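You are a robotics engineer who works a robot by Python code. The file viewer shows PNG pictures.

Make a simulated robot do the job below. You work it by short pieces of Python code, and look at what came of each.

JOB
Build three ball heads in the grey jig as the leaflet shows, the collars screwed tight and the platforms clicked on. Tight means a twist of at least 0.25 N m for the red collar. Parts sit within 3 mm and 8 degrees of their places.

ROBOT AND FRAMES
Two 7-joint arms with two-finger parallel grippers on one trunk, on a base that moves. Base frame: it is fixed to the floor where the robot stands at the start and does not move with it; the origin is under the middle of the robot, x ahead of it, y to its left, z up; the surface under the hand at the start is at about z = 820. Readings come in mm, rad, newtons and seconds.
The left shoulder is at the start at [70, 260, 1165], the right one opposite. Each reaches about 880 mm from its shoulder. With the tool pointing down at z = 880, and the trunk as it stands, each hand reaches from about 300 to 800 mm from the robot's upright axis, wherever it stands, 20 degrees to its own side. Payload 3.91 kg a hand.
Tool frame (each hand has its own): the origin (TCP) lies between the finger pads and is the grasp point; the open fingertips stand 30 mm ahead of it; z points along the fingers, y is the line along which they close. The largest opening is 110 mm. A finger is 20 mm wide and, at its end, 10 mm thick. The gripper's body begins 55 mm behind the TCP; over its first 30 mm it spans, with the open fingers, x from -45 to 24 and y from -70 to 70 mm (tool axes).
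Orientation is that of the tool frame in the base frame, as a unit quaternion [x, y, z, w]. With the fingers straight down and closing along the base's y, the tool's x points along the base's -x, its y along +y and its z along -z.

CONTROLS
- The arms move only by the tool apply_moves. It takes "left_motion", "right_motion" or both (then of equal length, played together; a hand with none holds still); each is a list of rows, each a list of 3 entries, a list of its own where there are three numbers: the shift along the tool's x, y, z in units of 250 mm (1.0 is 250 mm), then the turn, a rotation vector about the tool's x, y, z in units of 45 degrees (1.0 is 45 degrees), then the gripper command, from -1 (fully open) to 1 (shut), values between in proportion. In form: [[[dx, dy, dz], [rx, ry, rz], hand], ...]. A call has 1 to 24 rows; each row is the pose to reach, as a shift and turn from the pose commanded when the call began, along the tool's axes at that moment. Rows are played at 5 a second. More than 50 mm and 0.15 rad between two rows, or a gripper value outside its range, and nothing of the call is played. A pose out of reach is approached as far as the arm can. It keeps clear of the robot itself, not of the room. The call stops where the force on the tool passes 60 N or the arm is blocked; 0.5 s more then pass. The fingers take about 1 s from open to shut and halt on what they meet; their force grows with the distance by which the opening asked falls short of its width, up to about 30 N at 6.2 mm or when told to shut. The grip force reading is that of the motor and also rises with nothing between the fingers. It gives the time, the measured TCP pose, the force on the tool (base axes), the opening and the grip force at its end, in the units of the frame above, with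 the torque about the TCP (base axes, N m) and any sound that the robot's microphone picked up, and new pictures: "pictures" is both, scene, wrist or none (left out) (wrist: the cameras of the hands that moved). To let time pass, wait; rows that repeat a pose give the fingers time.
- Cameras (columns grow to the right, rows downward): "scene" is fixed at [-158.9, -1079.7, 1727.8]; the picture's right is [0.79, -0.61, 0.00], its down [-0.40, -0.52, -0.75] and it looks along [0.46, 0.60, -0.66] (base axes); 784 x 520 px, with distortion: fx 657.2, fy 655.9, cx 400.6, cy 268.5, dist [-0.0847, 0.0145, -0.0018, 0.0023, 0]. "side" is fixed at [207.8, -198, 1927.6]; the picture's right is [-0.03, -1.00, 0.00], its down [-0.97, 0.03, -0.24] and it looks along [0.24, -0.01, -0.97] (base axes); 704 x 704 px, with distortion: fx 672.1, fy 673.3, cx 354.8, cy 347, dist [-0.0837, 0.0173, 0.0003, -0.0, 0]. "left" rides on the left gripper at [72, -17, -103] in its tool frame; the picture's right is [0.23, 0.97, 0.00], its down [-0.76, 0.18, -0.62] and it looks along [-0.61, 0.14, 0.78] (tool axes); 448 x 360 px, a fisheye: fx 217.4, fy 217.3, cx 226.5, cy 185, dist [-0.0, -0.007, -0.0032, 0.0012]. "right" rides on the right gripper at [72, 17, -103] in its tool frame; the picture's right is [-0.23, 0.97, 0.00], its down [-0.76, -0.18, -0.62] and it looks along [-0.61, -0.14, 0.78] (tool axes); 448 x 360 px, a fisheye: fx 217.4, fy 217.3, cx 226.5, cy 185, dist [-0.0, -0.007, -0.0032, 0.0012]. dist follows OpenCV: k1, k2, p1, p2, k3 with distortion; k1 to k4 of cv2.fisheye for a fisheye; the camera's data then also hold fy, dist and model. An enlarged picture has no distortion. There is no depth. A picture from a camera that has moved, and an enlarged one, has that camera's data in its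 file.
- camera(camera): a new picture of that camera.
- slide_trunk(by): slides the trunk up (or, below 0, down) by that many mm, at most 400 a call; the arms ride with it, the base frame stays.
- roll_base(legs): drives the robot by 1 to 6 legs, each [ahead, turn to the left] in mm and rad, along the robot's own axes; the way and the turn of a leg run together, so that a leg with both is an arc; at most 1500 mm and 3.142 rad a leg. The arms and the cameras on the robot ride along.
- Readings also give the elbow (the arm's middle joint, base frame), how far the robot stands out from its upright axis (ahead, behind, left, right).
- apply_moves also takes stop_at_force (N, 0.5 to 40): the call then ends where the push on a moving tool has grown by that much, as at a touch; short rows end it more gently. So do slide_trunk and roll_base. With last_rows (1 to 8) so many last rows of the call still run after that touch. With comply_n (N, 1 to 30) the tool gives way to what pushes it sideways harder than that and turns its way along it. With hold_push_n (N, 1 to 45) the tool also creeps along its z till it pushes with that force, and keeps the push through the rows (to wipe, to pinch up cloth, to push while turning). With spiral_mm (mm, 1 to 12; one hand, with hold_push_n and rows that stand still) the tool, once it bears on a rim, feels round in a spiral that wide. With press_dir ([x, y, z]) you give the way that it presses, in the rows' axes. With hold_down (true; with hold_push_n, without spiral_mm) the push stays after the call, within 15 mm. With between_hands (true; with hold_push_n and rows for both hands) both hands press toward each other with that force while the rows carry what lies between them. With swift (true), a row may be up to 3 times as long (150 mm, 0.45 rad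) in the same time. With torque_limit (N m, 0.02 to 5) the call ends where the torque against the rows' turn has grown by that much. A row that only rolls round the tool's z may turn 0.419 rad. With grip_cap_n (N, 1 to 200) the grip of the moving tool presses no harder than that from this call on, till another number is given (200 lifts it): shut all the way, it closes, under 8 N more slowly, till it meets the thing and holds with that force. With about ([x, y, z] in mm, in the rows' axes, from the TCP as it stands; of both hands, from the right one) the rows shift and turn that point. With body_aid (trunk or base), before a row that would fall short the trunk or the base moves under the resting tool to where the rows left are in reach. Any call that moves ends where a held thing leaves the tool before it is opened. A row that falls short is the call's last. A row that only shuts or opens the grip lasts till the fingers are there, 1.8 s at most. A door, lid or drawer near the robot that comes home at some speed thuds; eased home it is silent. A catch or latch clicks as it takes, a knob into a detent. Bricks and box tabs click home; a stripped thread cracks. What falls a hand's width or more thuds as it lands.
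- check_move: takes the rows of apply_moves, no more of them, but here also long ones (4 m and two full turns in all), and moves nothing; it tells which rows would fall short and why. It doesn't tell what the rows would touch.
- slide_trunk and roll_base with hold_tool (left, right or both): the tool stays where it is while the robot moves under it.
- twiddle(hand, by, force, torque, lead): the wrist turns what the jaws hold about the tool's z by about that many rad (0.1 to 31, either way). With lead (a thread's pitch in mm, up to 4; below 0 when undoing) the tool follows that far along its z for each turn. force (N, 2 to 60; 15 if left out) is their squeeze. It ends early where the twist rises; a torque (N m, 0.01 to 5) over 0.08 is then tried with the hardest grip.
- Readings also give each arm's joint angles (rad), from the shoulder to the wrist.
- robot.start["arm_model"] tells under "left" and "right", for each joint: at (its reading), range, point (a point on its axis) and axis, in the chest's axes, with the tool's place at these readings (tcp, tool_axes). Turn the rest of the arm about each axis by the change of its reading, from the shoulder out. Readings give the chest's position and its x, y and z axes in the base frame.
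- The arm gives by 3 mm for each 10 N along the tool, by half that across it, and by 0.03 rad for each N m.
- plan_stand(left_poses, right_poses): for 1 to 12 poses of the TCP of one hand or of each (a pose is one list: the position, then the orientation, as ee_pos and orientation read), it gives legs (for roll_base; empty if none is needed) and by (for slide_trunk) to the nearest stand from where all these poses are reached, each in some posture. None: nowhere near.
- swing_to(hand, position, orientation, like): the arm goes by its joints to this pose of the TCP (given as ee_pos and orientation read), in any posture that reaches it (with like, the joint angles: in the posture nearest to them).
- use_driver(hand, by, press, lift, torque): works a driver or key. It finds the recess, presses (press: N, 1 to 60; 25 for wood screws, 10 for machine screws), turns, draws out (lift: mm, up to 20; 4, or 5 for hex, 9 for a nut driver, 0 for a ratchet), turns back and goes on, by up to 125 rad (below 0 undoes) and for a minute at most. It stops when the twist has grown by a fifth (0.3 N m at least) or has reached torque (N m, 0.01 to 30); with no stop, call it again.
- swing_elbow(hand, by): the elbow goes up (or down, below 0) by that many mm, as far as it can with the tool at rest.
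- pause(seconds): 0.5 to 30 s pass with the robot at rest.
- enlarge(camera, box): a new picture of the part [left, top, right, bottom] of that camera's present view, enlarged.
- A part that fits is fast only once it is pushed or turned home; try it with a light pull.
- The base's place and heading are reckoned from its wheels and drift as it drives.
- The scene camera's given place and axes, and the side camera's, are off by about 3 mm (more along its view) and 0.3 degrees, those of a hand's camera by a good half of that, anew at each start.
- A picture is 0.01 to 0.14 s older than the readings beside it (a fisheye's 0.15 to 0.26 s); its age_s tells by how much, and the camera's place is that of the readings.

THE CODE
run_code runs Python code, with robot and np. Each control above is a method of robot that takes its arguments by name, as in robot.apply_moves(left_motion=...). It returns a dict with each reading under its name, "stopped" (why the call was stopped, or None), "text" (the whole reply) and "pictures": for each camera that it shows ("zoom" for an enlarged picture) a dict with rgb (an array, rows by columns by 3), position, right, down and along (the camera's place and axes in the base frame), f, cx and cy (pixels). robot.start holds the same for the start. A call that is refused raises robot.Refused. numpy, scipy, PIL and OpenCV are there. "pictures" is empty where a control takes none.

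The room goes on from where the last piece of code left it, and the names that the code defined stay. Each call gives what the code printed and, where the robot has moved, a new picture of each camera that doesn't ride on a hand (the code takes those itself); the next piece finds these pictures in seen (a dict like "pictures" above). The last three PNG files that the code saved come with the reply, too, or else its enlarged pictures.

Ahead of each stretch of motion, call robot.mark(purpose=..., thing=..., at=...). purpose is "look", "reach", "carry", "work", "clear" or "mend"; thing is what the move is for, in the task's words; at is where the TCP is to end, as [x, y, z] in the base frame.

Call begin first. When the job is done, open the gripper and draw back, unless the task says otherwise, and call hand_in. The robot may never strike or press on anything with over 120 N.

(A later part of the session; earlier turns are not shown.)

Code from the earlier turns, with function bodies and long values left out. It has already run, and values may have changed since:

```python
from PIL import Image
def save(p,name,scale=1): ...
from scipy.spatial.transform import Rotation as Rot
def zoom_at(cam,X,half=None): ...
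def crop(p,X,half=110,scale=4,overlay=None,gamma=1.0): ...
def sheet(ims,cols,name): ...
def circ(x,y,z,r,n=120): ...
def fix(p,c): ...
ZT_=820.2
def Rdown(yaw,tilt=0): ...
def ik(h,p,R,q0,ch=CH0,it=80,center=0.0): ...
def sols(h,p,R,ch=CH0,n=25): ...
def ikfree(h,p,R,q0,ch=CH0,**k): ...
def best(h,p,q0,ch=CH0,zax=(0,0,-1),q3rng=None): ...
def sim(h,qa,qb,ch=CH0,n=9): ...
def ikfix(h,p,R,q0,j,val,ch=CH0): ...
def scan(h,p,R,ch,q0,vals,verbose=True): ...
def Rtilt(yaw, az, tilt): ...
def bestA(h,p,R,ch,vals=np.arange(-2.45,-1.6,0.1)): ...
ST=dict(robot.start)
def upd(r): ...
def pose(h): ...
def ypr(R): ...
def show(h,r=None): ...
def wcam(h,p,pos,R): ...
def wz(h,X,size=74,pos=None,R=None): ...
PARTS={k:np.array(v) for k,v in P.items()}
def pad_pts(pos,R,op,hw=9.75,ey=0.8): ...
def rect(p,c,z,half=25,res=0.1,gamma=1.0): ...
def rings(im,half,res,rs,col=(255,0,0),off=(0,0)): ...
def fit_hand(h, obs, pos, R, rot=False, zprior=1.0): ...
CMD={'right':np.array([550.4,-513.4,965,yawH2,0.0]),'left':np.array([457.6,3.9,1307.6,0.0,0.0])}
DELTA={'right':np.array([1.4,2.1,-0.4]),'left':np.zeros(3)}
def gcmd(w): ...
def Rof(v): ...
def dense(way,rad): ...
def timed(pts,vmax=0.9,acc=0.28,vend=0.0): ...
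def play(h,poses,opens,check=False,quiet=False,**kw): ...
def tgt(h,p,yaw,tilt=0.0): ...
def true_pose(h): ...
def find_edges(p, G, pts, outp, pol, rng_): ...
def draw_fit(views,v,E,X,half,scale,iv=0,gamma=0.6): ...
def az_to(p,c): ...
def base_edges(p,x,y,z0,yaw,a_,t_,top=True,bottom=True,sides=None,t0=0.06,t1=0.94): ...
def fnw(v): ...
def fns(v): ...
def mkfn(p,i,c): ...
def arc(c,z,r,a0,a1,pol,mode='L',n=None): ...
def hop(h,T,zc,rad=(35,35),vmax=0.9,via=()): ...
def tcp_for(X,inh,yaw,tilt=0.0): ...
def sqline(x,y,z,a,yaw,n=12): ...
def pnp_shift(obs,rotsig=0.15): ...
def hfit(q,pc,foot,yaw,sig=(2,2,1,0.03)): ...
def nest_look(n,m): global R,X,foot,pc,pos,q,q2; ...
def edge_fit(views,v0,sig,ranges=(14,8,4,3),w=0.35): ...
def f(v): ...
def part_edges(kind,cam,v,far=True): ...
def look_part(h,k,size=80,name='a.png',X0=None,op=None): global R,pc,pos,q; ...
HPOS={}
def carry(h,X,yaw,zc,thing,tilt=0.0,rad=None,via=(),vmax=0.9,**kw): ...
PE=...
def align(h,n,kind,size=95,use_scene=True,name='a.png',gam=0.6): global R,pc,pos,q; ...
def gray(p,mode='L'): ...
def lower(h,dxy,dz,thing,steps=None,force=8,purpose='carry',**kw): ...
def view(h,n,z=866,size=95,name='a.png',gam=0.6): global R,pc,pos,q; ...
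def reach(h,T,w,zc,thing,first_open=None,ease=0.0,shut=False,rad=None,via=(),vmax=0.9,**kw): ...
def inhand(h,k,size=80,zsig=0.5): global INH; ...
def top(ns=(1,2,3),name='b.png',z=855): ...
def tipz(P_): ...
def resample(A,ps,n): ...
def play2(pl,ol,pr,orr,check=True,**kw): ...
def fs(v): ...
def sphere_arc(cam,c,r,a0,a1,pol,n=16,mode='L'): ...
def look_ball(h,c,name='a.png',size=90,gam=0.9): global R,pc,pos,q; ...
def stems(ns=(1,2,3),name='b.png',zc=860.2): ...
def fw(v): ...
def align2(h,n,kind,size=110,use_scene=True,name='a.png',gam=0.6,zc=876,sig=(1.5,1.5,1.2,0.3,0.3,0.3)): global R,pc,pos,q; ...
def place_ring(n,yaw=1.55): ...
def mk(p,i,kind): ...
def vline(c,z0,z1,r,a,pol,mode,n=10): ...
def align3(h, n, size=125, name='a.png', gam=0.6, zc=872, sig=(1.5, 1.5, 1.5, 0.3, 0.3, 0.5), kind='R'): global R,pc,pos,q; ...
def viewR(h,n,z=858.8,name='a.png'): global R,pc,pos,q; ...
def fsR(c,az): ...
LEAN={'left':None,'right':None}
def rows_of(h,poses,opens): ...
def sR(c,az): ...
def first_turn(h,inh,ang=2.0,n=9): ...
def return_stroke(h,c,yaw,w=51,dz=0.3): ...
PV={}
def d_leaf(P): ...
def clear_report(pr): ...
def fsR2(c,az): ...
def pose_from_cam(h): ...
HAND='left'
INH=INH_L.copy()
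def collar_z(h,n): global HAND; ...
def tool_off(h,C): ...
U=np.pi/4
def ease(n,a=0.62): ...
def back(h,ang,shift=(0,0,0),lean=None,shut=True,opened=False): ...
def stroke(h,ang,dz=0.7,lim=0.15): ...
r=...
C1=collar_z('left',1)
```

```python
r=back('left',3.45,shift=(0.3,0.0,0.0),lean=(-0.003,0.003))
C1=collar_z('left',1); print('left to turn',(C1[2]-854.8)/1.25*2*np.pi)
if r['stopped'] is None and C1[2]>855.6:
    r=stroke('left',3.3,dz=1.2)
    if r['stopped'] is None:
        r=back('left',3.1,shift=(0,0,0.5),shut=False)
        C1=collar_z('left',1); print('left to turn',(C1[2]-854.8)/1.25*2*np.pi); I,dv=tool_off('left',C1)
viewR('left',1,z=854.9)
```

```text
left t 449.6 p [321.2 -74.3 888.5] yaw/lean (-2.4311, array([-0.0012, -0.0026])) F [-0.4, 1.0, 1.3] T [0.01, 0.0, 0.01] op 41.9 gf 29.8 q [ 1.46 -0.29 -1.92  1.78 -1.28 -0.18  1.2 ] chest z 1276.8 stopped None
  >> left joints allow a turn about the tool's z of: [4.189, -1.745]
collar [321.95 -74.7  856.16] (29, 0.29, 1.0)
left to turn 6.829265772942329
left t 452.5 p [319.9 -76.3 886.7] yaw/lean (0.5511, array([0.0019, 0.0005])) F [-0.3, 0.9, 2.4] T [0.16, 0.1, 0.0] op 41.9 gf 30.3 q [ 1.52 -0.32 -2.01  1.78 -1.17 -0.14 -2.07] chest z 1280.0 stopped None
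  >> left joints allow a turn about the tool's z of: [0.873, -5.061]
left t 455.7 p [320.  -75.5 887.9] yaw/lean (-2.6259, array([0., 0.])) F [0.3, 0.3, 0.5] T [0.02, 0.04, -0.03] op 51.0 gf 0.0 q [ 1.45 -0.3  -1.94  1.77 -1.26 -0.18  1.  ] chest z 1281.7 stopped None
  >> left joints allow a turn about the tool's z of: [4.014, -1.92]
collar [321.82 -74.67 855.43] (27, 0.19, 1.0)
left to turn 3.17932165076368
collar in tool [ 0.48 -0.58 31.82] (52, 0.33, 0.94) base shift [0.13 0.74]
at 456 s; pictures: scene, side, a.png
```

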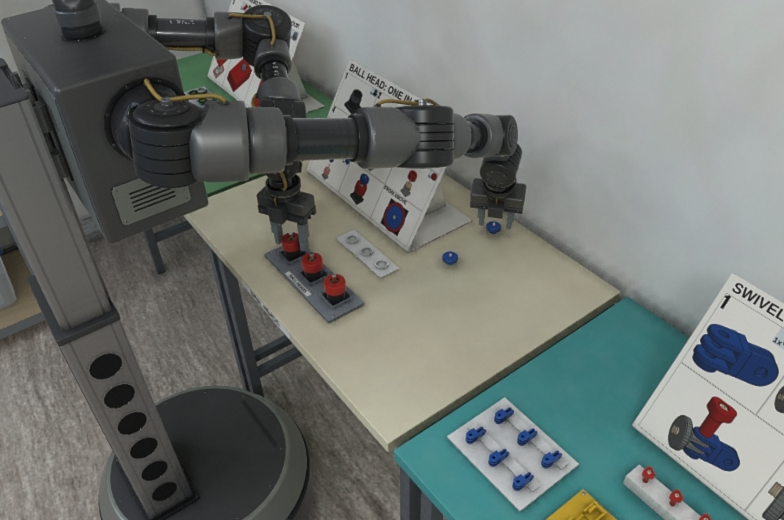

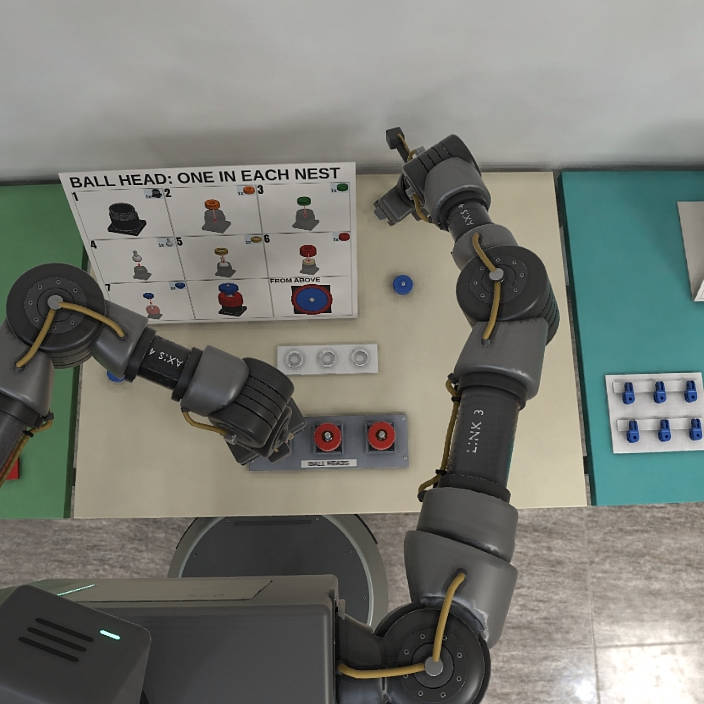

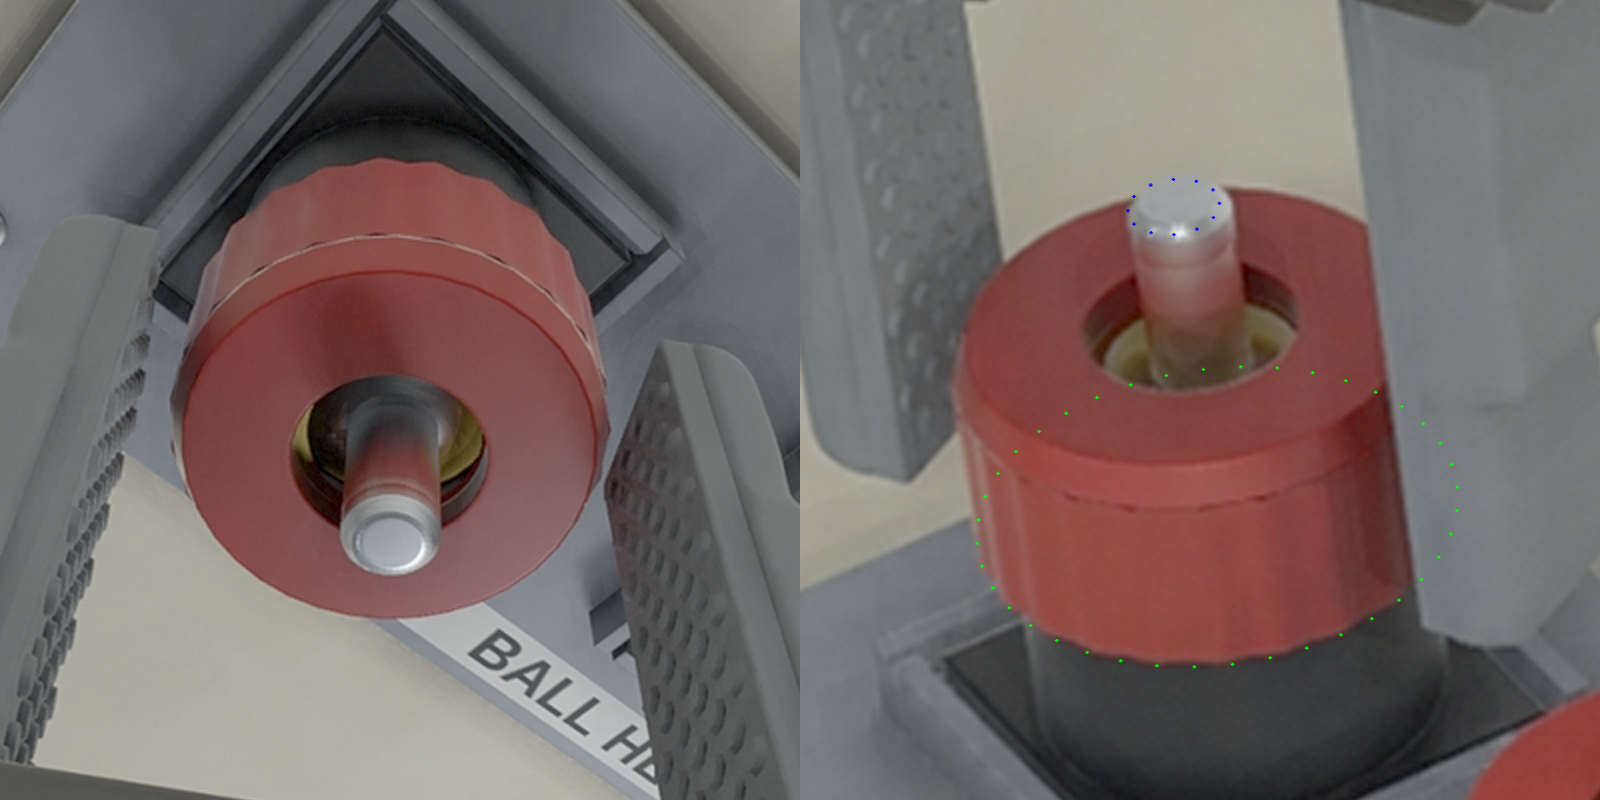

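```python
robot.mark(purpose='work',thing='red collar',at=[321.8,-74.7,887.0])
r=upd(robot.twiddle(hand='left',by=6,force=15,torque=0.4,lead=1.25))
show('left',r)
CMD['left']=np.r_[pose('left')[0]-[-0.5,0.0,1.2],ypr(pose('left')[1])[0]%(2*np.pi),0.0]
C1=collar_z('left',1)
viewR('left',1,z=854.9)
```

```text
left t 479.6 p [321.1 -74.6 886.5] yaw/lean (0.572, array([-0.0119,  0.0049])) F [-0.2, 0.6, 0.4] T [0.02, 0.0, 0.0] op 64.6 gf 0.1 q [ 1.68 -0.4  -2.19  1.8  -0.9  -0.04 -1.98] chest z 1281.6 stopped the twist at the wrist rose to the torque asked for
  >> fingers rolled: 3.037 | strokes: 6 | stopped: the twist at the wrist rose to the torque asked for
collar [321.8  -74.67 854.89] (28, 0.13, 1.0)
at 480 s; pictures: scene, side, a.png
```

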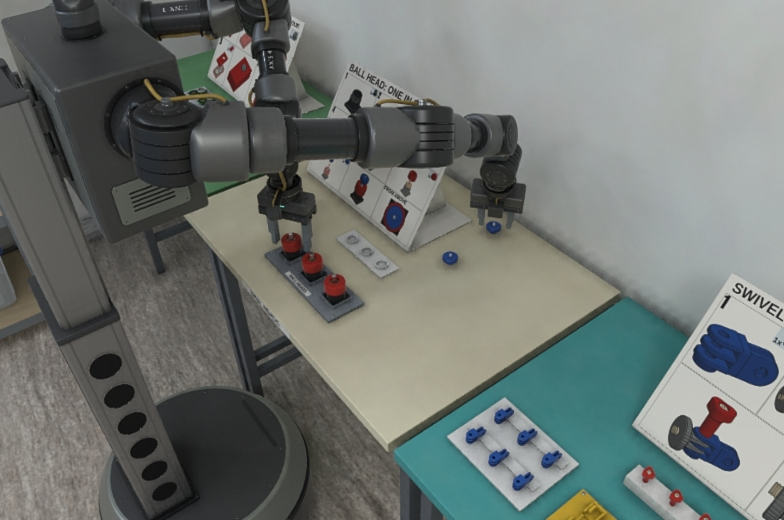

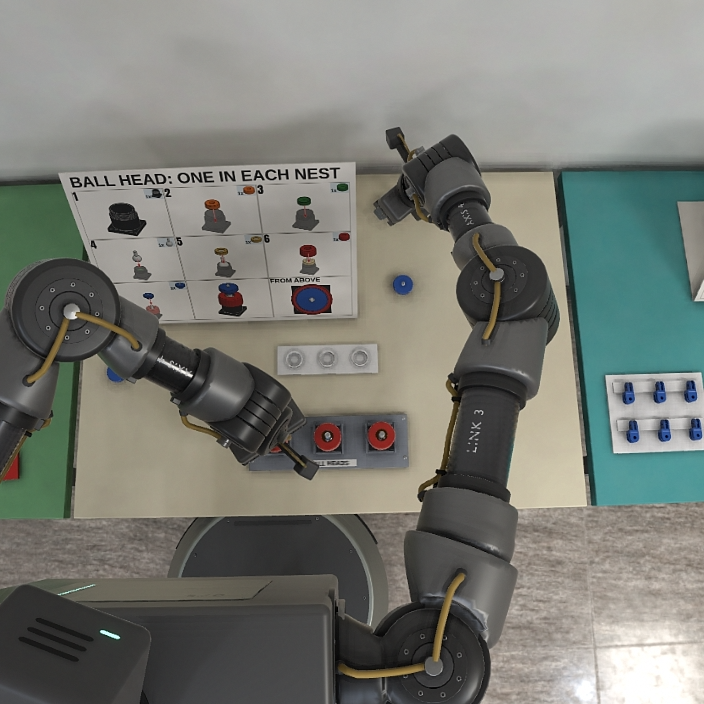

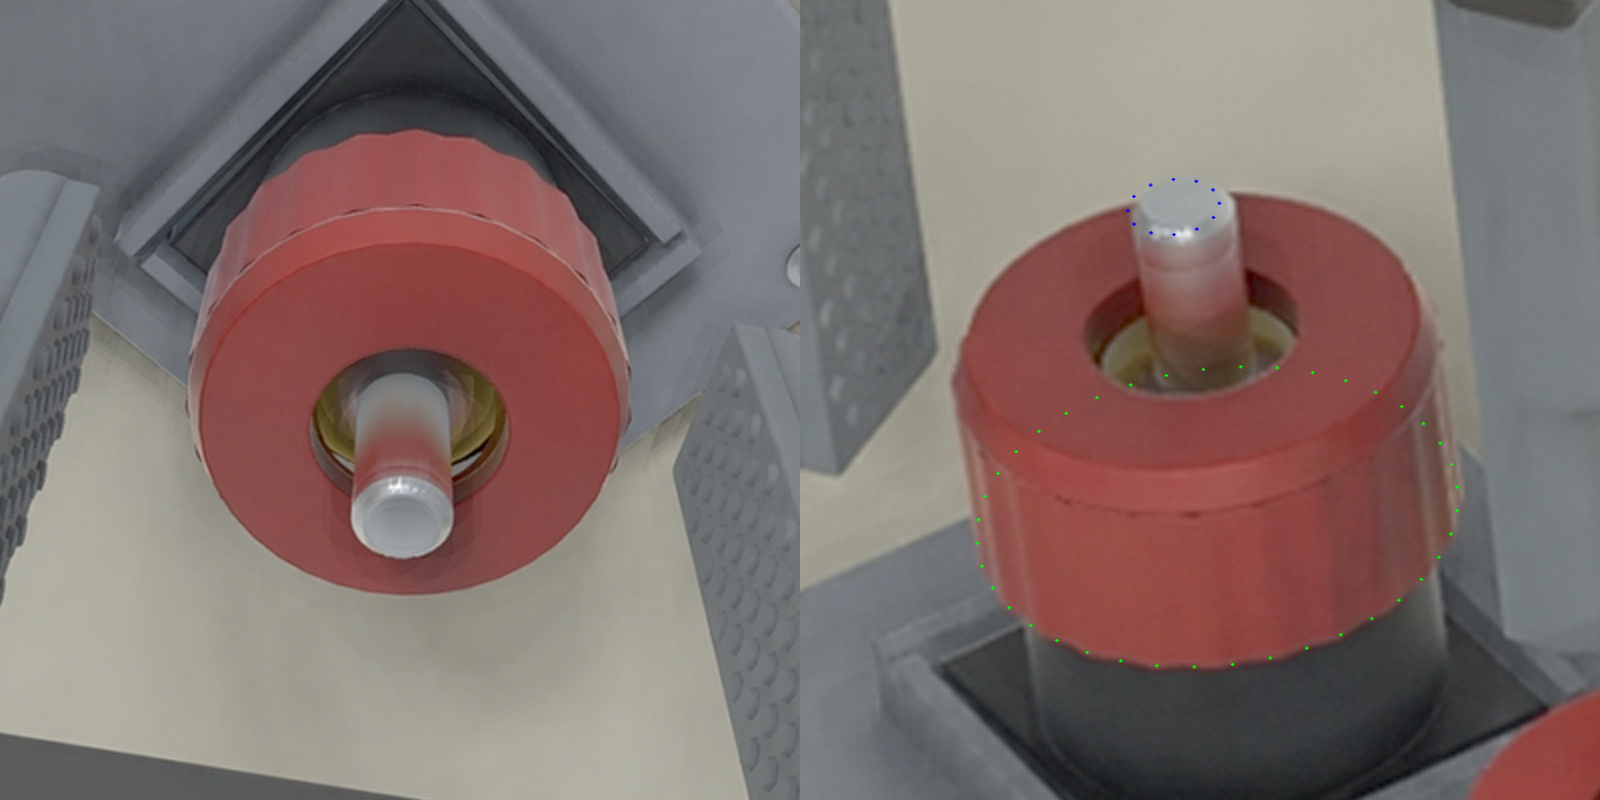

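```python
posr,Rr_,_=pose_from_cam('right'); print('right read now',posr.round(1),ypr(Rr_),'CMD',CMD['right'].round(2), 'ST',pose('right')[0])
X3=np.r_[PARTS['P3'],ZT_]; X2=np.r_[PARTS['P2'],ZT_]
pos,R=pose('right')
qP=wcam('right',wz('right',X3+[0,0,14],70,pos,R),pos,R)
ps2=fix(zoom_at('side',X2+[0,0,12]),'side'); pc2=fix(zoom_at('scene',X2+[0,0,12]),'scene'); pc3=fix(zoom_at('scene',X3+[0,0,12]),'scene')
ps3=PV['side','P3']
# params: P2 xyz, P3 xyz, hand offset xyz, r, z0, z1, rtop
def mk(p,i,kind):
    def f(v):
        c=v[3*i:3*i+3]-(v[6:9] if kind=='w' else 0); rr,z0,z1,rt=v[9:13]; az=az_to(p,c)
        if kind=='scene': return [arc(c,c[2]+z0,rr,az-80,az-28,-1,'P'),arc(c,c[2]+z0,rr,az+28,az+80,-1,'P'),arc(c,c[2]+z1,rt,az+180-60,az+180+60,-1,'P')]
        return [arc(c,c[2]+z0,rr,az-70,az+70,-1,'P'),arc(c,c[2]+z1,rt,az+180-55,az+180+55,-1,'P')]
    return (p,f)
vw=[mk(ps2,0,'side'),mk(pc2,0,'scene'),mk(ps3,1,'side'),mk(pc3,1,'scene'),mk(qP,1,'w')]
v0=np.r_[X2,X3,0,0,0,16.8,8.9,16.0,16.5]
v,E,st=edge_fit(vw,v0,[1,1,.3,1,1,.3,3,3,2,.5,.7,.7,.5],ranges=(25,14,8,4,3))
print(v.round(2),st); print('true',(pos+v[6:9]).round(2),'assumed',true_pose('right')[0].round(2))
vP=v.copy()
sheet([draw_fit(vw,v,E,v[0:3]+[0,0,12],100,3,0,.8),draw_fit(vw,v,E,v[0:3]+[0,0,12],100,3,1,.8),draw_fit(vw,v,E,v[3:6]+[0,0,12],100,3,2,.8),draw_fit(vw,v,E,v[3:6]+[0,0,12],100,3,3,.8),draw_fit(vw,v,E,v[3:6]+[0,0,14],150,2,4,.8)],3,'a.png')
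save(robot.camera(camera='right')['pictures']['right'],'b.png',2)
```

```text
right read now [ 714.5 -286.1  876.1] (-2.44, array([0.264 , 0.2288])) CMD [ 715.49 -283.33  879.91    3.85    0.36] ST [ 718.3 -285.9  875.5]
[ 581.88 -292.53  820.2   730.84 -270.36  820.25    0.57    1.26    0.28   17.      8.88   16.3    16.53] (238, 0.37, 0.91)
true [ 718.87 -284.64  875.78] assumed [ 716.99 -282.23  880.71]
at 480 s; pictures: a.png, b.png
```

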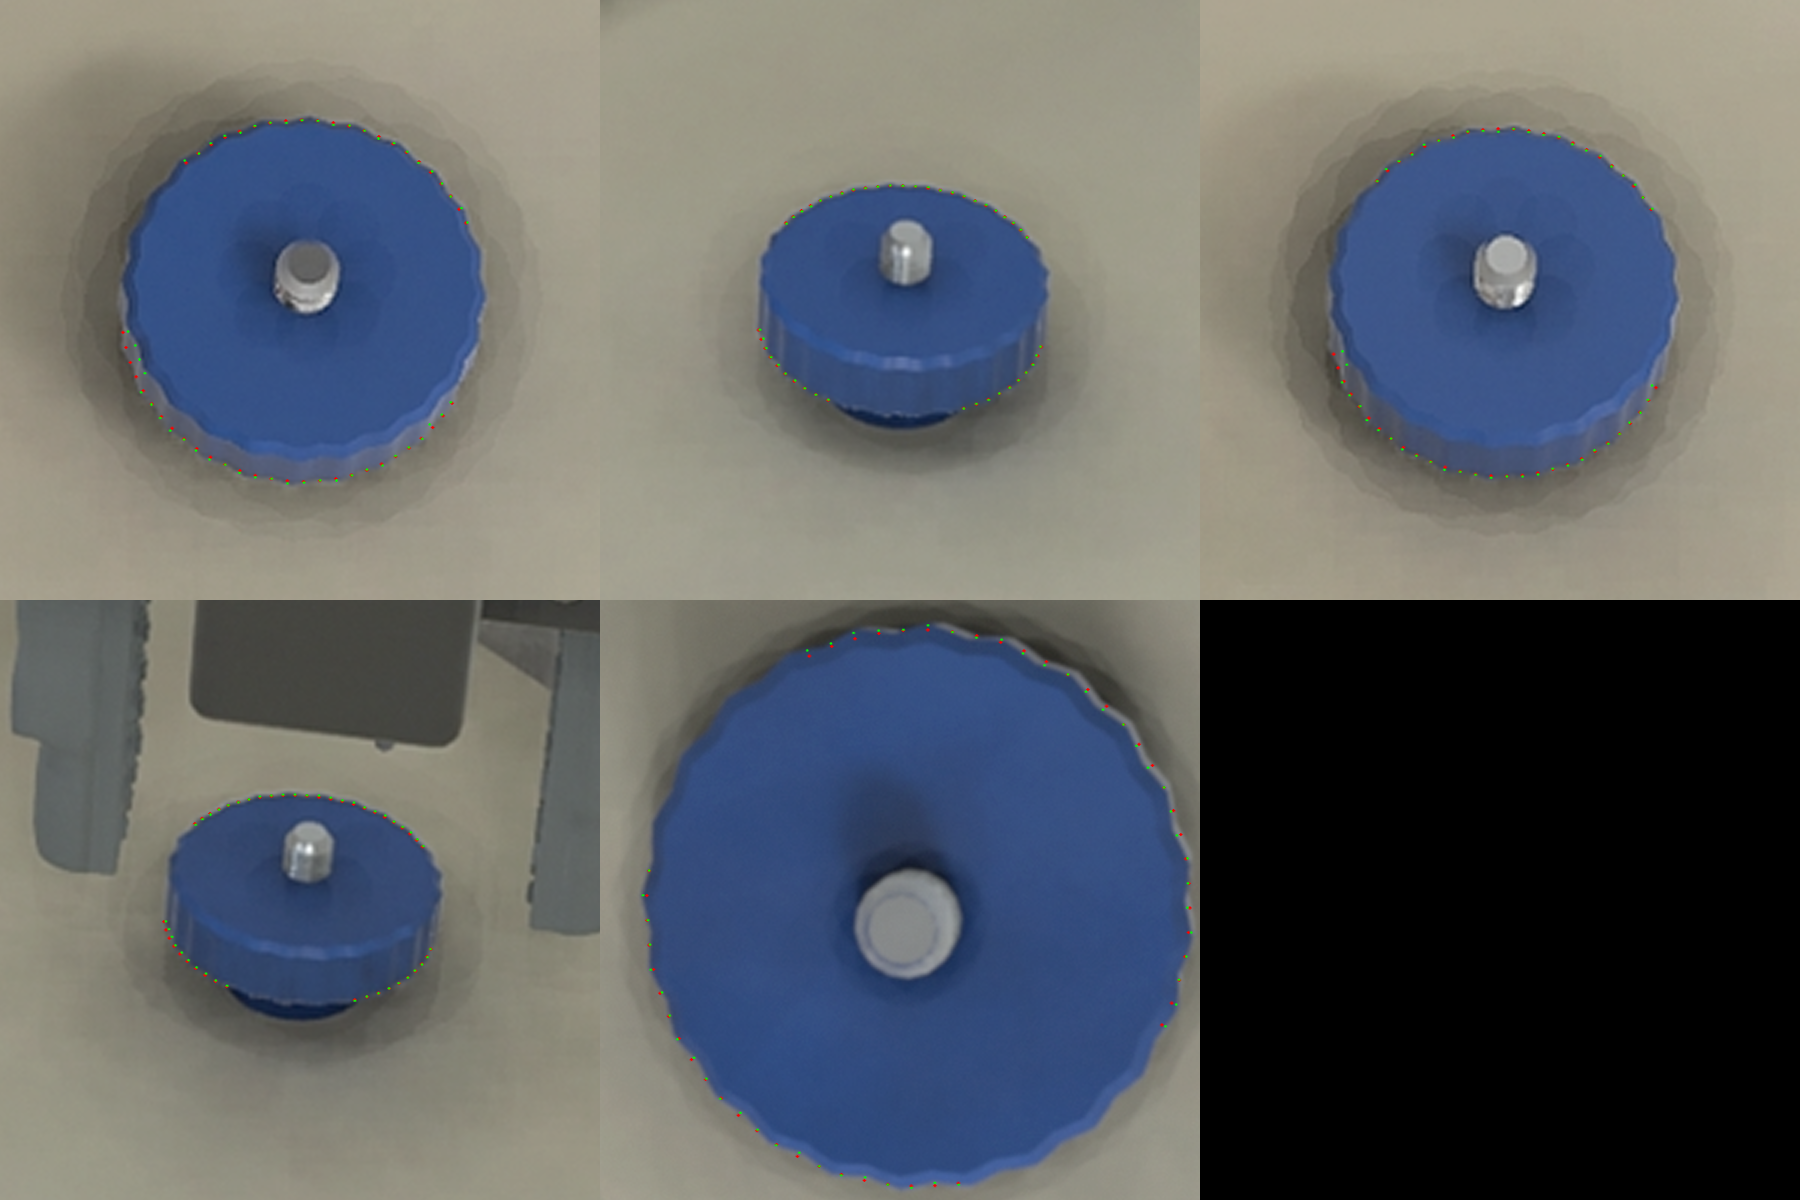

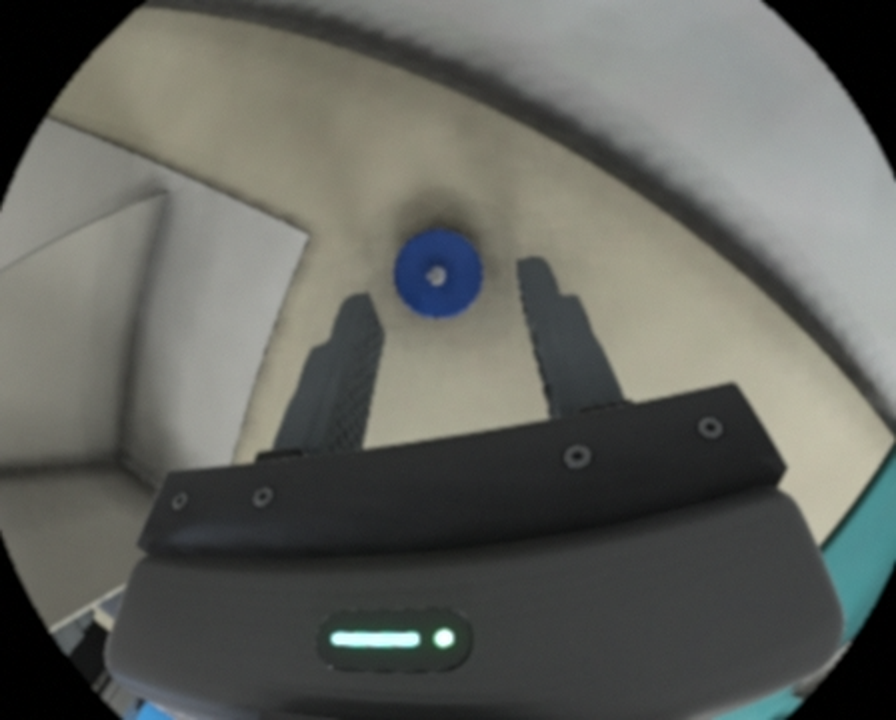

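```python
PARTS['P2']=vP[0:2].copy(); PARTS['P3']=vP[3:5].copy()
PE['P']={'w':lambda c,az:[arc(c,c[2]+8.88,17.0,az-55,az+55,-1,'P'),arc(c,c[2]+16.3,16.53,az+180-50,az+180+50,-1,'P')],
         's':lambda c,az:[arc(c,c[2]+8.88,17.0,az+28,az+60,-1,'P'),arc(c,c[2]+16.3,16.53,az+180-40,az+180+40,-1,'P')]}
CMD['right']=np.r_[pos+vP[6:9]-DELTA['right'],3.845,0.355]
YP,TP=3.845,0.355; INH_P3=np.array([0,0,23.4])+Rdown(YP,TP).T@np.array([0,0,-12.6])
TG=tgt('right',tcp_for(np.r_[PARTS['P3'],ZT_],INH_P3,YP,TP),YP,TP); print(TG-CMD['right'])
LEAN['left']=(-0.008,0.003)
TL=tgt('left',[*PARTS['P1'],880.0],1.5)
pl=hop('left',TL,936,rad=((18,50),(60,35))); n=len(pl); print(pl.round(1))
A=CMD['right'].copy(); s=np.clip((np.arange(1,n+1)-(n-6))/6,0,1); s=3*s**2-2*s**3
pr=[A+(TG-A)*a for a in s]
pl=list(pl)+[TL]; pr=pr+[TG]
robot.mark(purpose='reach',thing='blue platforms',at=(TG[:3]+DELTA['right']).round(1).tolist())
r=play2(pl,[64,64,64]+[50]*(n-2),pr,[50]*n+[0],check=True)
LEAN['left']=None
inhand('right','P3',size=80,zsig=1.0); INH_R=INH.copy()
```

```text
[  5.76508881   9.01703405 -21.04159418   0.           0.        ]
[[321.6 -74.6 893.    0.6   0. ]
 [321.6 -74.6 912.8   0.6   0. ]
 [323.6 -70.2 927.5   0.6   0. ]
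 [332.3 -50.6 934.6   0.7   0. ]
 [346.5 -19.  936.    0.8   0. ]
 [363.5  19.  936.    0.9   0. ]
 [380.5  57.  936.    1.    0. ]
 [397.5  95.  936.    1.2   0. ]
 [414.5 132.9 936.    1.3   0. ]
 [428.7 164.7 933.2   1.4   0. ]
 [438.1 185.6 921.7   1.5   0. ]
 [441.3 192.7 902.1   1.5   0. ]
 [441.3 192.7 885.    1.5   0. ]
 [441.3 192.7 878.7   1.5   0. ]]
left t 483.4 p [441.  193.1 879.4] yaw/lean (1.5001, array([0.0001, 0.0028])) F [-0.4, -0.3, -0.1] T [-0.01, -0.01, 0.0] op 50.6 gf 0.0 q [ 1.59  0.42 -2.16  1.94 -1.02 -0.18 -1.74] chest z 1281.7 stopped None
  >> left joints allow a turn about the tool's z of: [1.222, -4.712] | right joints allow a turn about the tool's z of: [5.76, -1.745]
right t 483.4 p [ 723.8 -275.6  856. ] yaw/lean (-2.4388, array([0.2629, 0.2265])) F [0.1, -1.2, 0.9] T [0.04, -0.02, 0.01] op 32.3 gf 29.9 q [ 1.38  0.32 -2.04  0.68 -0.71  0.35 -1.69] chest z 1281.7 stopped None
read-cmd [-0.3  0.4  0.7] [0.7 1.1 2.1]
in hand [-5.42 -0.12 35.43] (40, 1.29, 0.53)
at 483 s; pictures: scene, side, a.png
```

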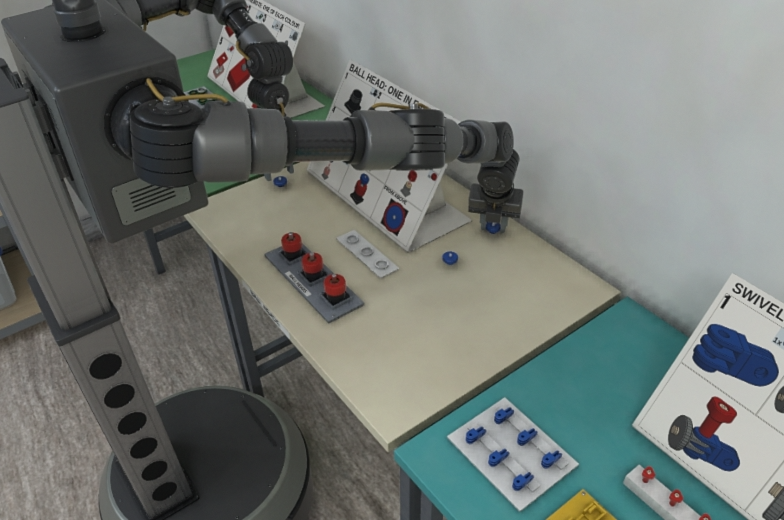

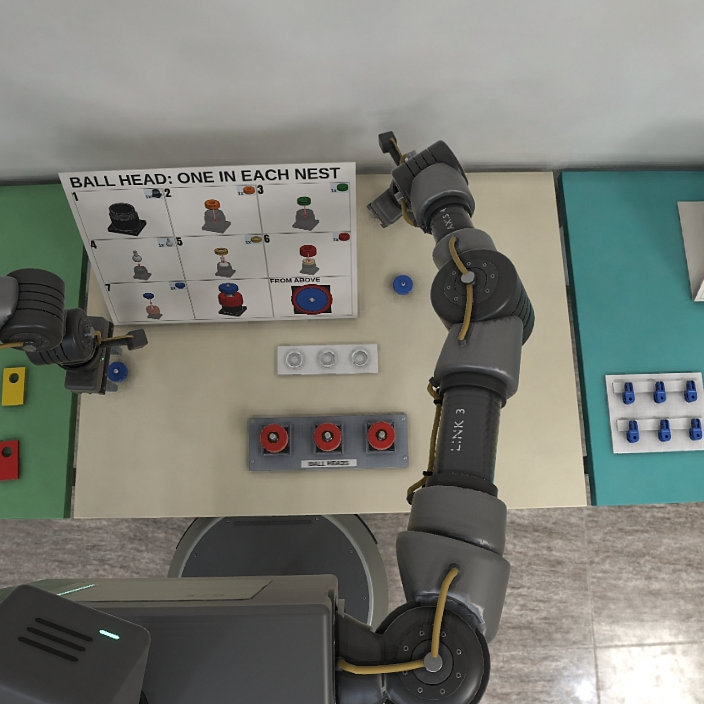

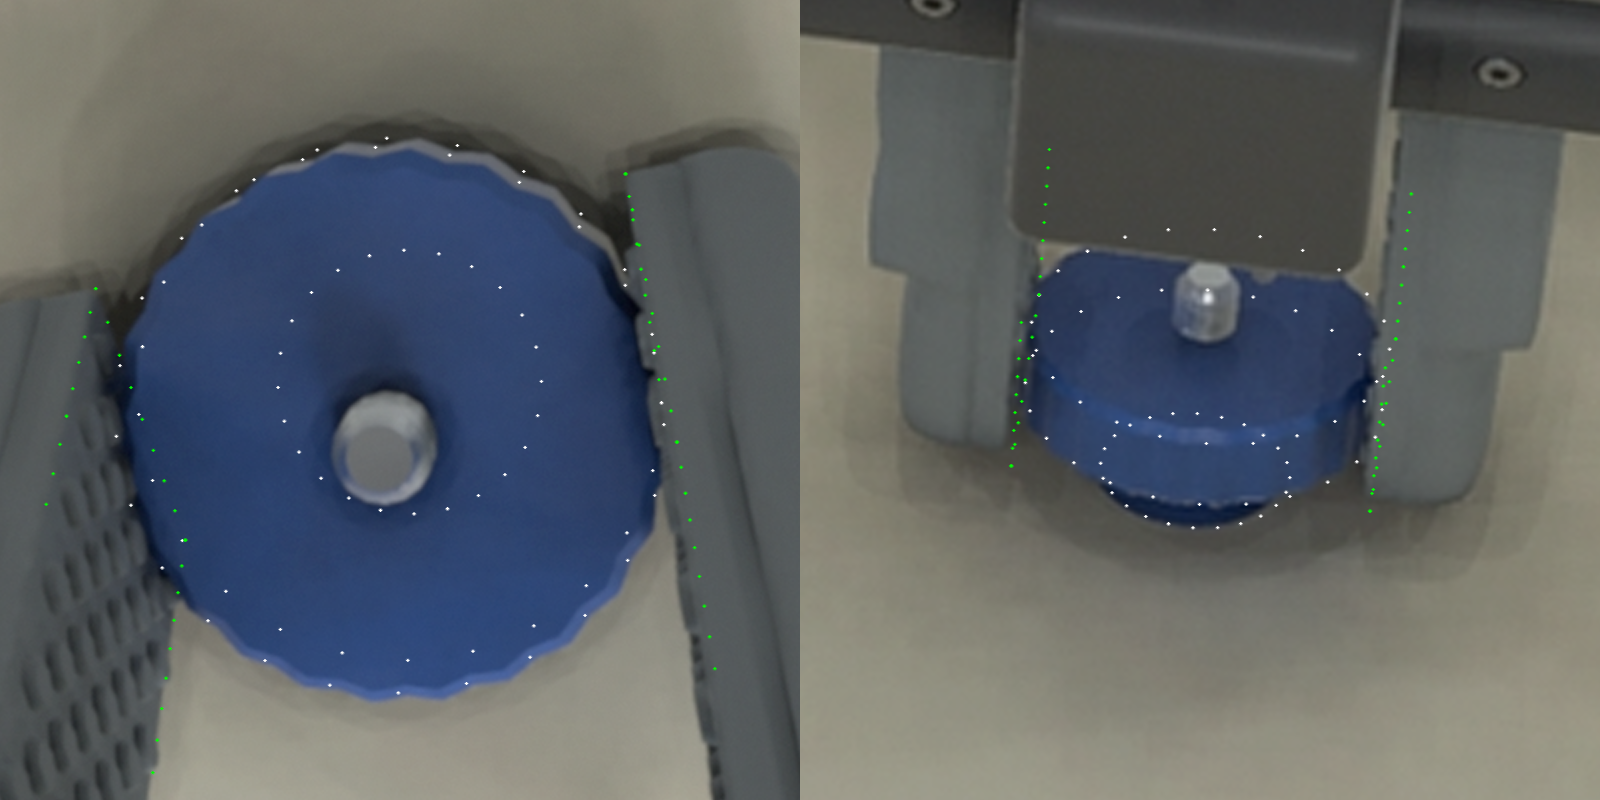

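```python
STEM={};COL={};ims=[];ims2=[]
for n_ in (1,2,3):
    X=np.r_[HPOS[n_],880]; ps=fix(zoom_at('side',X),'side'); pc=fix(zoom_at('scene',X),'scene')
    def fside(v,ps=ps):
        c=v[0:3]; az=az_to(ps,c); s=v[3:6]
        return [arc(c,c[2],21.37,az-60,az+60,-1,'R'),arc(c,c[2]+21.09,9.43,az-80,az+80,1,'R',16),arc(s,s[2]-1.0,4.5,az+180-75,az+180+75,-1,'L',14)]
    def fsc(v,pc=pc):
        c=v[0:3]; az=az_to(pc,c); s=v[3:6]
        return [arc(c,c[2],21.37,az-70,az+70,-1,'R'),arc(c,c[2]+21.09,19.51,az+180+25,az+180+60,-1,'R'),arc(c,c[2]+21.09,9.43,az-60,az+60,1,'R',12),
                vline(s,s[2]-6,s[2]-2,4.5,az+90,1,'R',6),vline(s,s[2]-6,s[2]-2,4.5,az-90,1,'R',6)]
    vw=[(ps,fside),(pc,fsc)]
    v,E,st=edge_fit(vw,np.r_[HPOS[n_],854.9,HPOS[n_],889.8],[1,1,.5,1.5,1.5,.3],ranges=(10,6,4,3))
    COL[n_]=v[:3].copy(); STEM[n_]=v[3:].copy(); print(n_,v.round(2),st,'stem-collar',(v[3:5]-v[:2]).round(2))
    ims.append(draw_fit(vw,v,E,X-[0,0,8],100,3,0,.7)); ims2.append(draw_fit(vw,v,E,X-[0,0,8],100,3,1,.7))
sheet(ims+ims2,3,'a.png')
```

```text
1 [321.9  -74.36 854.78 322.49 -74.59 889.8 ] (113, 0.18, 1.0) stem-collar [ 0.6  -0.23]
2 [ 321.62 -159.25  854.74  321.77 -160.07  889.8 ] (113, 0.17, 1.0) stem-collar [ 0.15 -0.82]
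3 [ 321.33 -244.2   854.65  321.08 -244.13  889.8 ] (113, 0.22, 1.0) stem-collar [-0.25  0.06]
at 483 s; pictures: a.png
```

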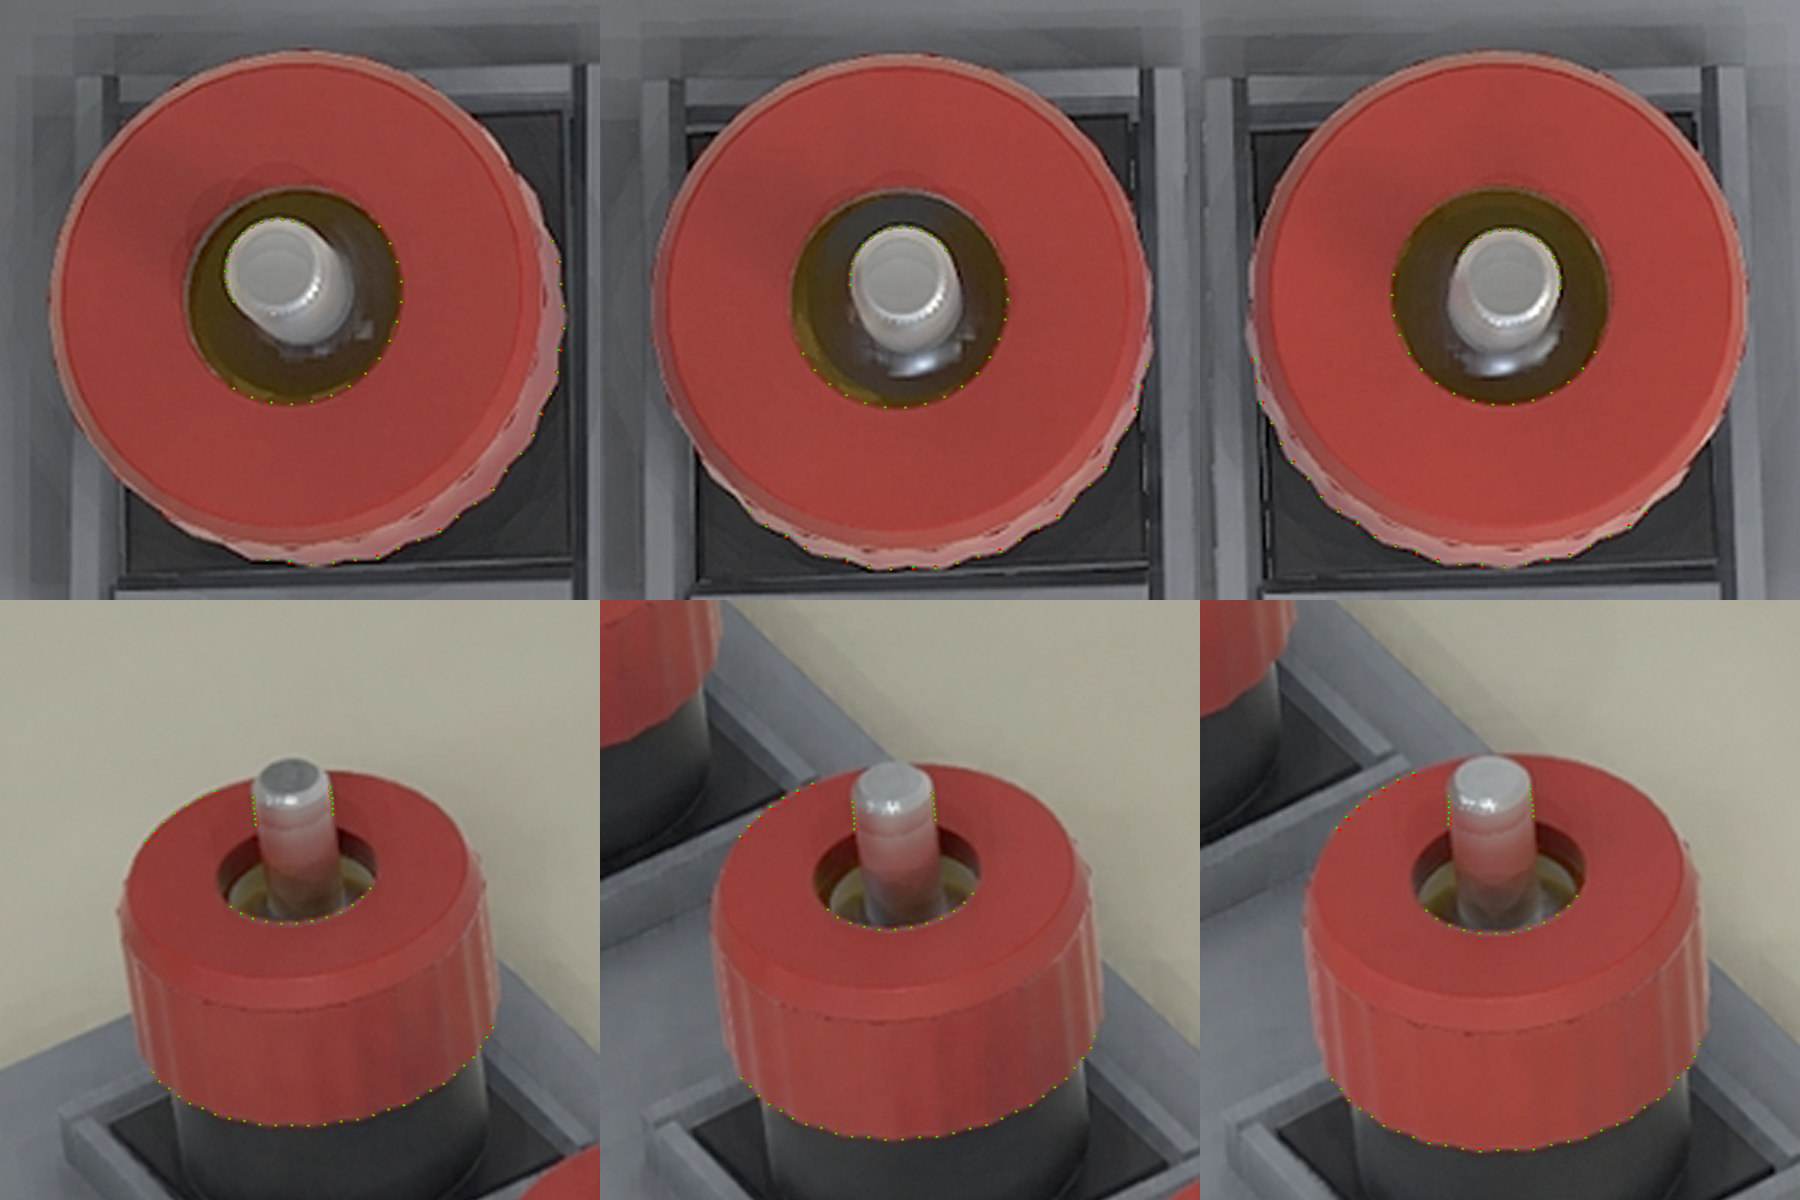

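```python
def PW_top(c,az): return [arc(c,c[2]+15.4,16.85,az-55,az+55,-1,'P'),arc(c,c[2]+15.4,16.85,az+180-55,az+180+55,-1,'P'),arc(c,c[2]+19.5,3.05,az+180-80,az+180+80,1,'P',12)]
pos,R=true_pose('right'); X3=np.r_[PARTS['P3'],ZT_]
q=wcam('right',wz('right',X3+[0,0,14],80,pos,R),pos,R)
vw=[(q,lambda v:PW_top(v,az_to(q,v)))]
v,E,st=edge_fit(vw,X3,[2,2,1],ranges=(20,10,6,4)); INH_R=R.T@(v-pos); print(INH_R.round(2),st)
Image.fromarray(draw_fit(vw,v,E,X3+[0,0,14],200,2,0,.8)).save('a.png')
INH=INH_R.copy(); YN=1.68
TN=tgt('right',tcp_for(np.r_[STEM[2][:2],896.0],INH_R,YN,TP),YN,TP)
A=CMD['right']; up=A.copy(); up[:3]+=[-16,-26,48]
mid=np.r_[560,-325,938,3.1,TP]; ov=TN.copy(); ov[2]=939
pr=timed(dense([A,up,mid,ov,TN],[(35,50),90,(50,6)]),vmax=0.92)
ch=np.array(ST['chest position']); clear_report(pr); print(len(pr))
for b in pr[-7:]:
    x=b[:3]+DELTA['right']+Rof(b)@INH_R; print(x.round(1),[round(float(np.linalg.norm(x[:2]-HPOS[k])),0) for k in (2,3)])
print(robot.check_move(right_motion=rows_of('right',pr,[0]*len(pr)))['text'])
```

```text
[-4.84 -0.04 35.02] (53, 1.39, 0.57)
[ 721.02 -280.16  860.3     3.84    0.36] [(109, 49, 'ymax', -224, 0.37, 0.0)]
[ 714.87 -289.55  877.62    3.84    0.36] [(113, 43, 'ymax', -233, 0.37, 0.0)]
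[ 696.67 -300.9   898.14    3.78    0.36] [(117, 41, 'ymax', -242, 0.37, 0.0)]
[ 672.46 -307.65  909.84    3.67    0.36] [(122, 38, 'ymax', -245, 0.37, 0.0)]
[ 645.88 -312.    916.95    3.53    0.36] [(130, 35, 'ymax', -246, 0.37, 0.0)]
[ 619.6  -315.4   923.23    3.4     0.36] [(141, 41, 'ymax', -246, 0.37, 0.0)]
[ 593.99 -315.26  928.39    3.27    0.36] [(153, 50, 'ymax', -245, 0.37, 0.0)]
[ 569.07 -311.43  932.38    3.13    0.36] [(164, 60, 'ymax', -240, 0.37, 0.0)]
[ 544.78 -304.19  935.28    3.      0.36] [(175, 71, 'ymax', -224, 0.37, 0.0)]
[ 521.08 -293.78  937.19    2.87    0.36] [(186, 81, 'ymax', -205, 0.37, 0.0)]
[ 497.93 -280.4   938.15    2.73    0.36] [(197, 93, 'ymax', -185, 0.34, 0.0)]
[ 475.24 -264.61  938.35    2.6     0.36] [(210, 105, 'ymax', -164, 0.25, 0.0)]
[ 452.6  -248.49  938.45    2.47    0.36] [(224, 118, 'ymax', -145, 0.18, 0.0)]
[ 429.97 -232.36  938.54    2.33    0.36] [(240, 132, 'ymax', -128, 0.13, 0.0)]
[ 407.34 -216.24  938.63    2.2     0.36] [(255, 147, 'ymax', -112, 0.1, 0.0)]
[ 384.7  -200.11  938.73    2.07    0.36] [(270, 162, 'ymax', -99, 0.1, 0.0)]
[ 362.13 -184.03  938.82    1.93    0.36] [(284, 179, 'ymax', -87, 0.12, 0.0)]
[ 342.97 -170.38  938.56    1.82    0.36] [(296, 193, 'ymax', -78, 0.15, 0.0)]
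[ 329.14 -160.52  937.39    1.74    0.36] [(304, 200, 'ymax', -73, 0.18, 0.0)]
[ 320.66 -154.48  934.89    1.69    0.36] [(308, 203, 'ymax', -69, 0.19, 0.0)]
[ 319.4  -153.59  929.71    1.68    0.36] [(306, 201, 'ymax', -69, 0.18, 0.0)]
21
[ 413.4 -221.3  904.9] [111.0, 95.0]
[ 389.9 -205.7  905. ] [82.0, 79.0]
[ 366.4 -190.1  905.1] [54.0, 71.0]
[ 346.4 -176.7  904.8] [30.0, 72.0]
[ 331.9 -166.9  903.7] [13.0, 78.0]
[ 323.1 -161.   901.2] [2.0, 83.0]
[ 321.8 -160.1  896. ] [1.0, 84.0]
every row is in reach
at 483 s; pictures: scene, side, a.png
```

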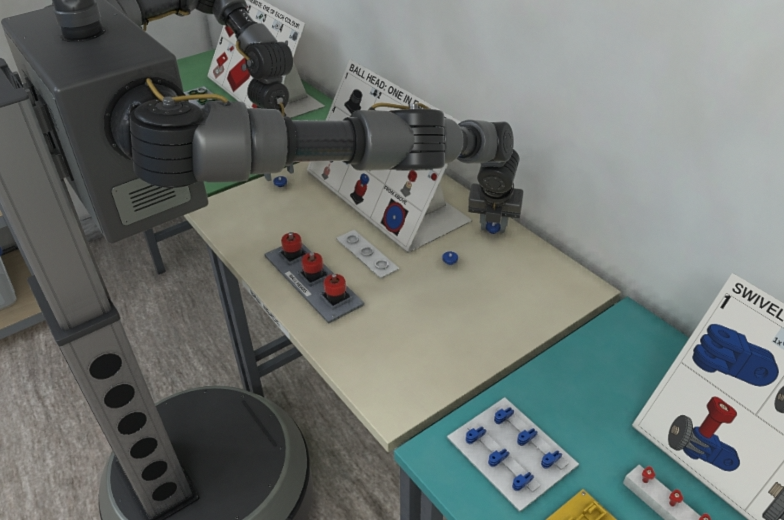

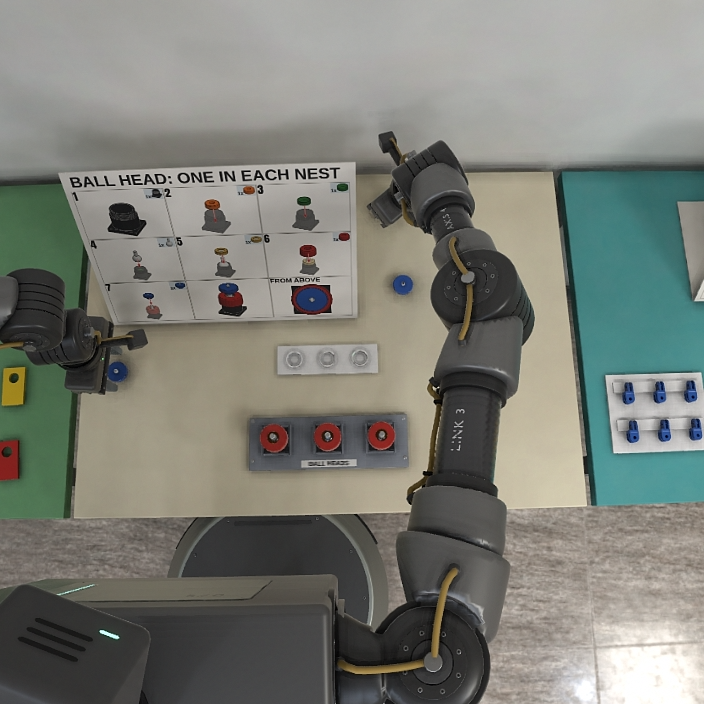

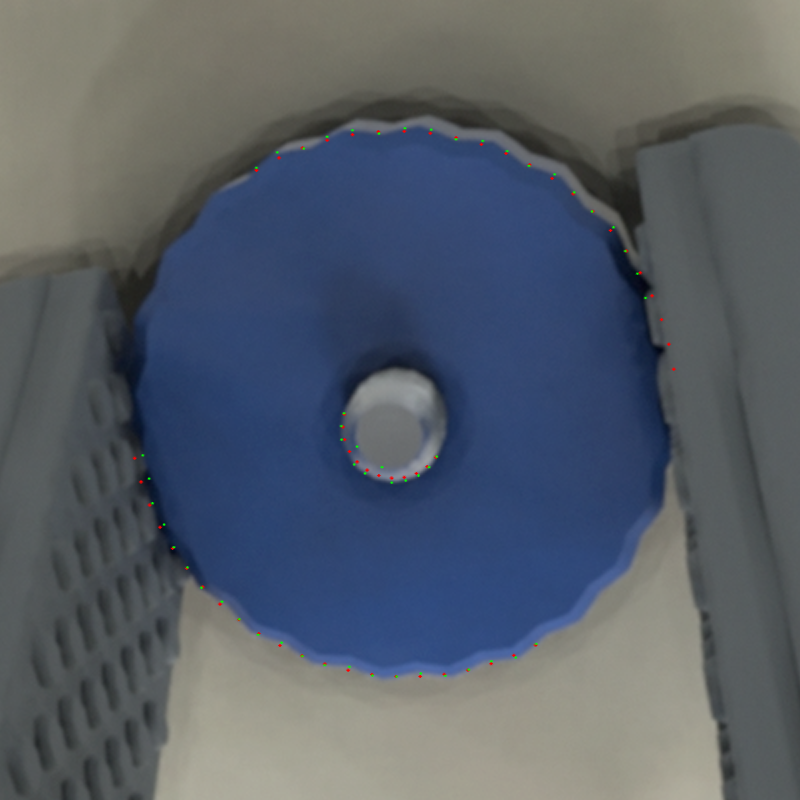

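```python
robot.mark(purpose='carry',thing='blue platform',at=(TN[:3]+DELTA['right']).round(1).tolist())
r=play('right',pr,0)
def viewP(h,n,name='a.png',size=110,zc=890):
    global pos,R,q,pc
    pos,R=true_pose(h); part=pos+R@INH; X=np.r_[STEM[n][:2],zc]
    q=wcam(h,wz(h,X,size,pos,R),pos,R); pc=fix(zoom_at('scene',X),'scene')
    ov=[(circ(*part[:2],part[2]+8.88,17,24),(255,255,0)),(circ(*part[:2],part[2],8.9,16),(255,255,0)),(circ(*COL[n][:2],COL[n][2]+21.09,19.5,24),(0,255,0))]
    sheet([crop(q,X,200,2,gamma=.6,overlay=ov)[0],crop(pc,X,100,4,gamma=.6,overlay=ov)[0]],2,name)
viewP('right',2)
save(robot.camera(camera='right')['pictures']['right'],'b.png',2)
```

```text
right t 488.0 p [ 321.5 -152.2  931. ] yaw/lean (1.6823, array([ 0.0328, -0.3412])) F [-0.6, 0.4, -0.7] T [0.0, 0.01, 0.03] op 32.3 gf 30.7 q [ 1.72 -0.1  -2.22  2.29 -1.25 -0.09  2.19] chest z 1281.5 stopped None
  >> right joints allow a turn about the tool's z of: [0.698, -5.061]
   rows 21 read-cmd [2.1 1.4 1.3]
at 488 s; pictures: scene, side, a.png, b.png
```

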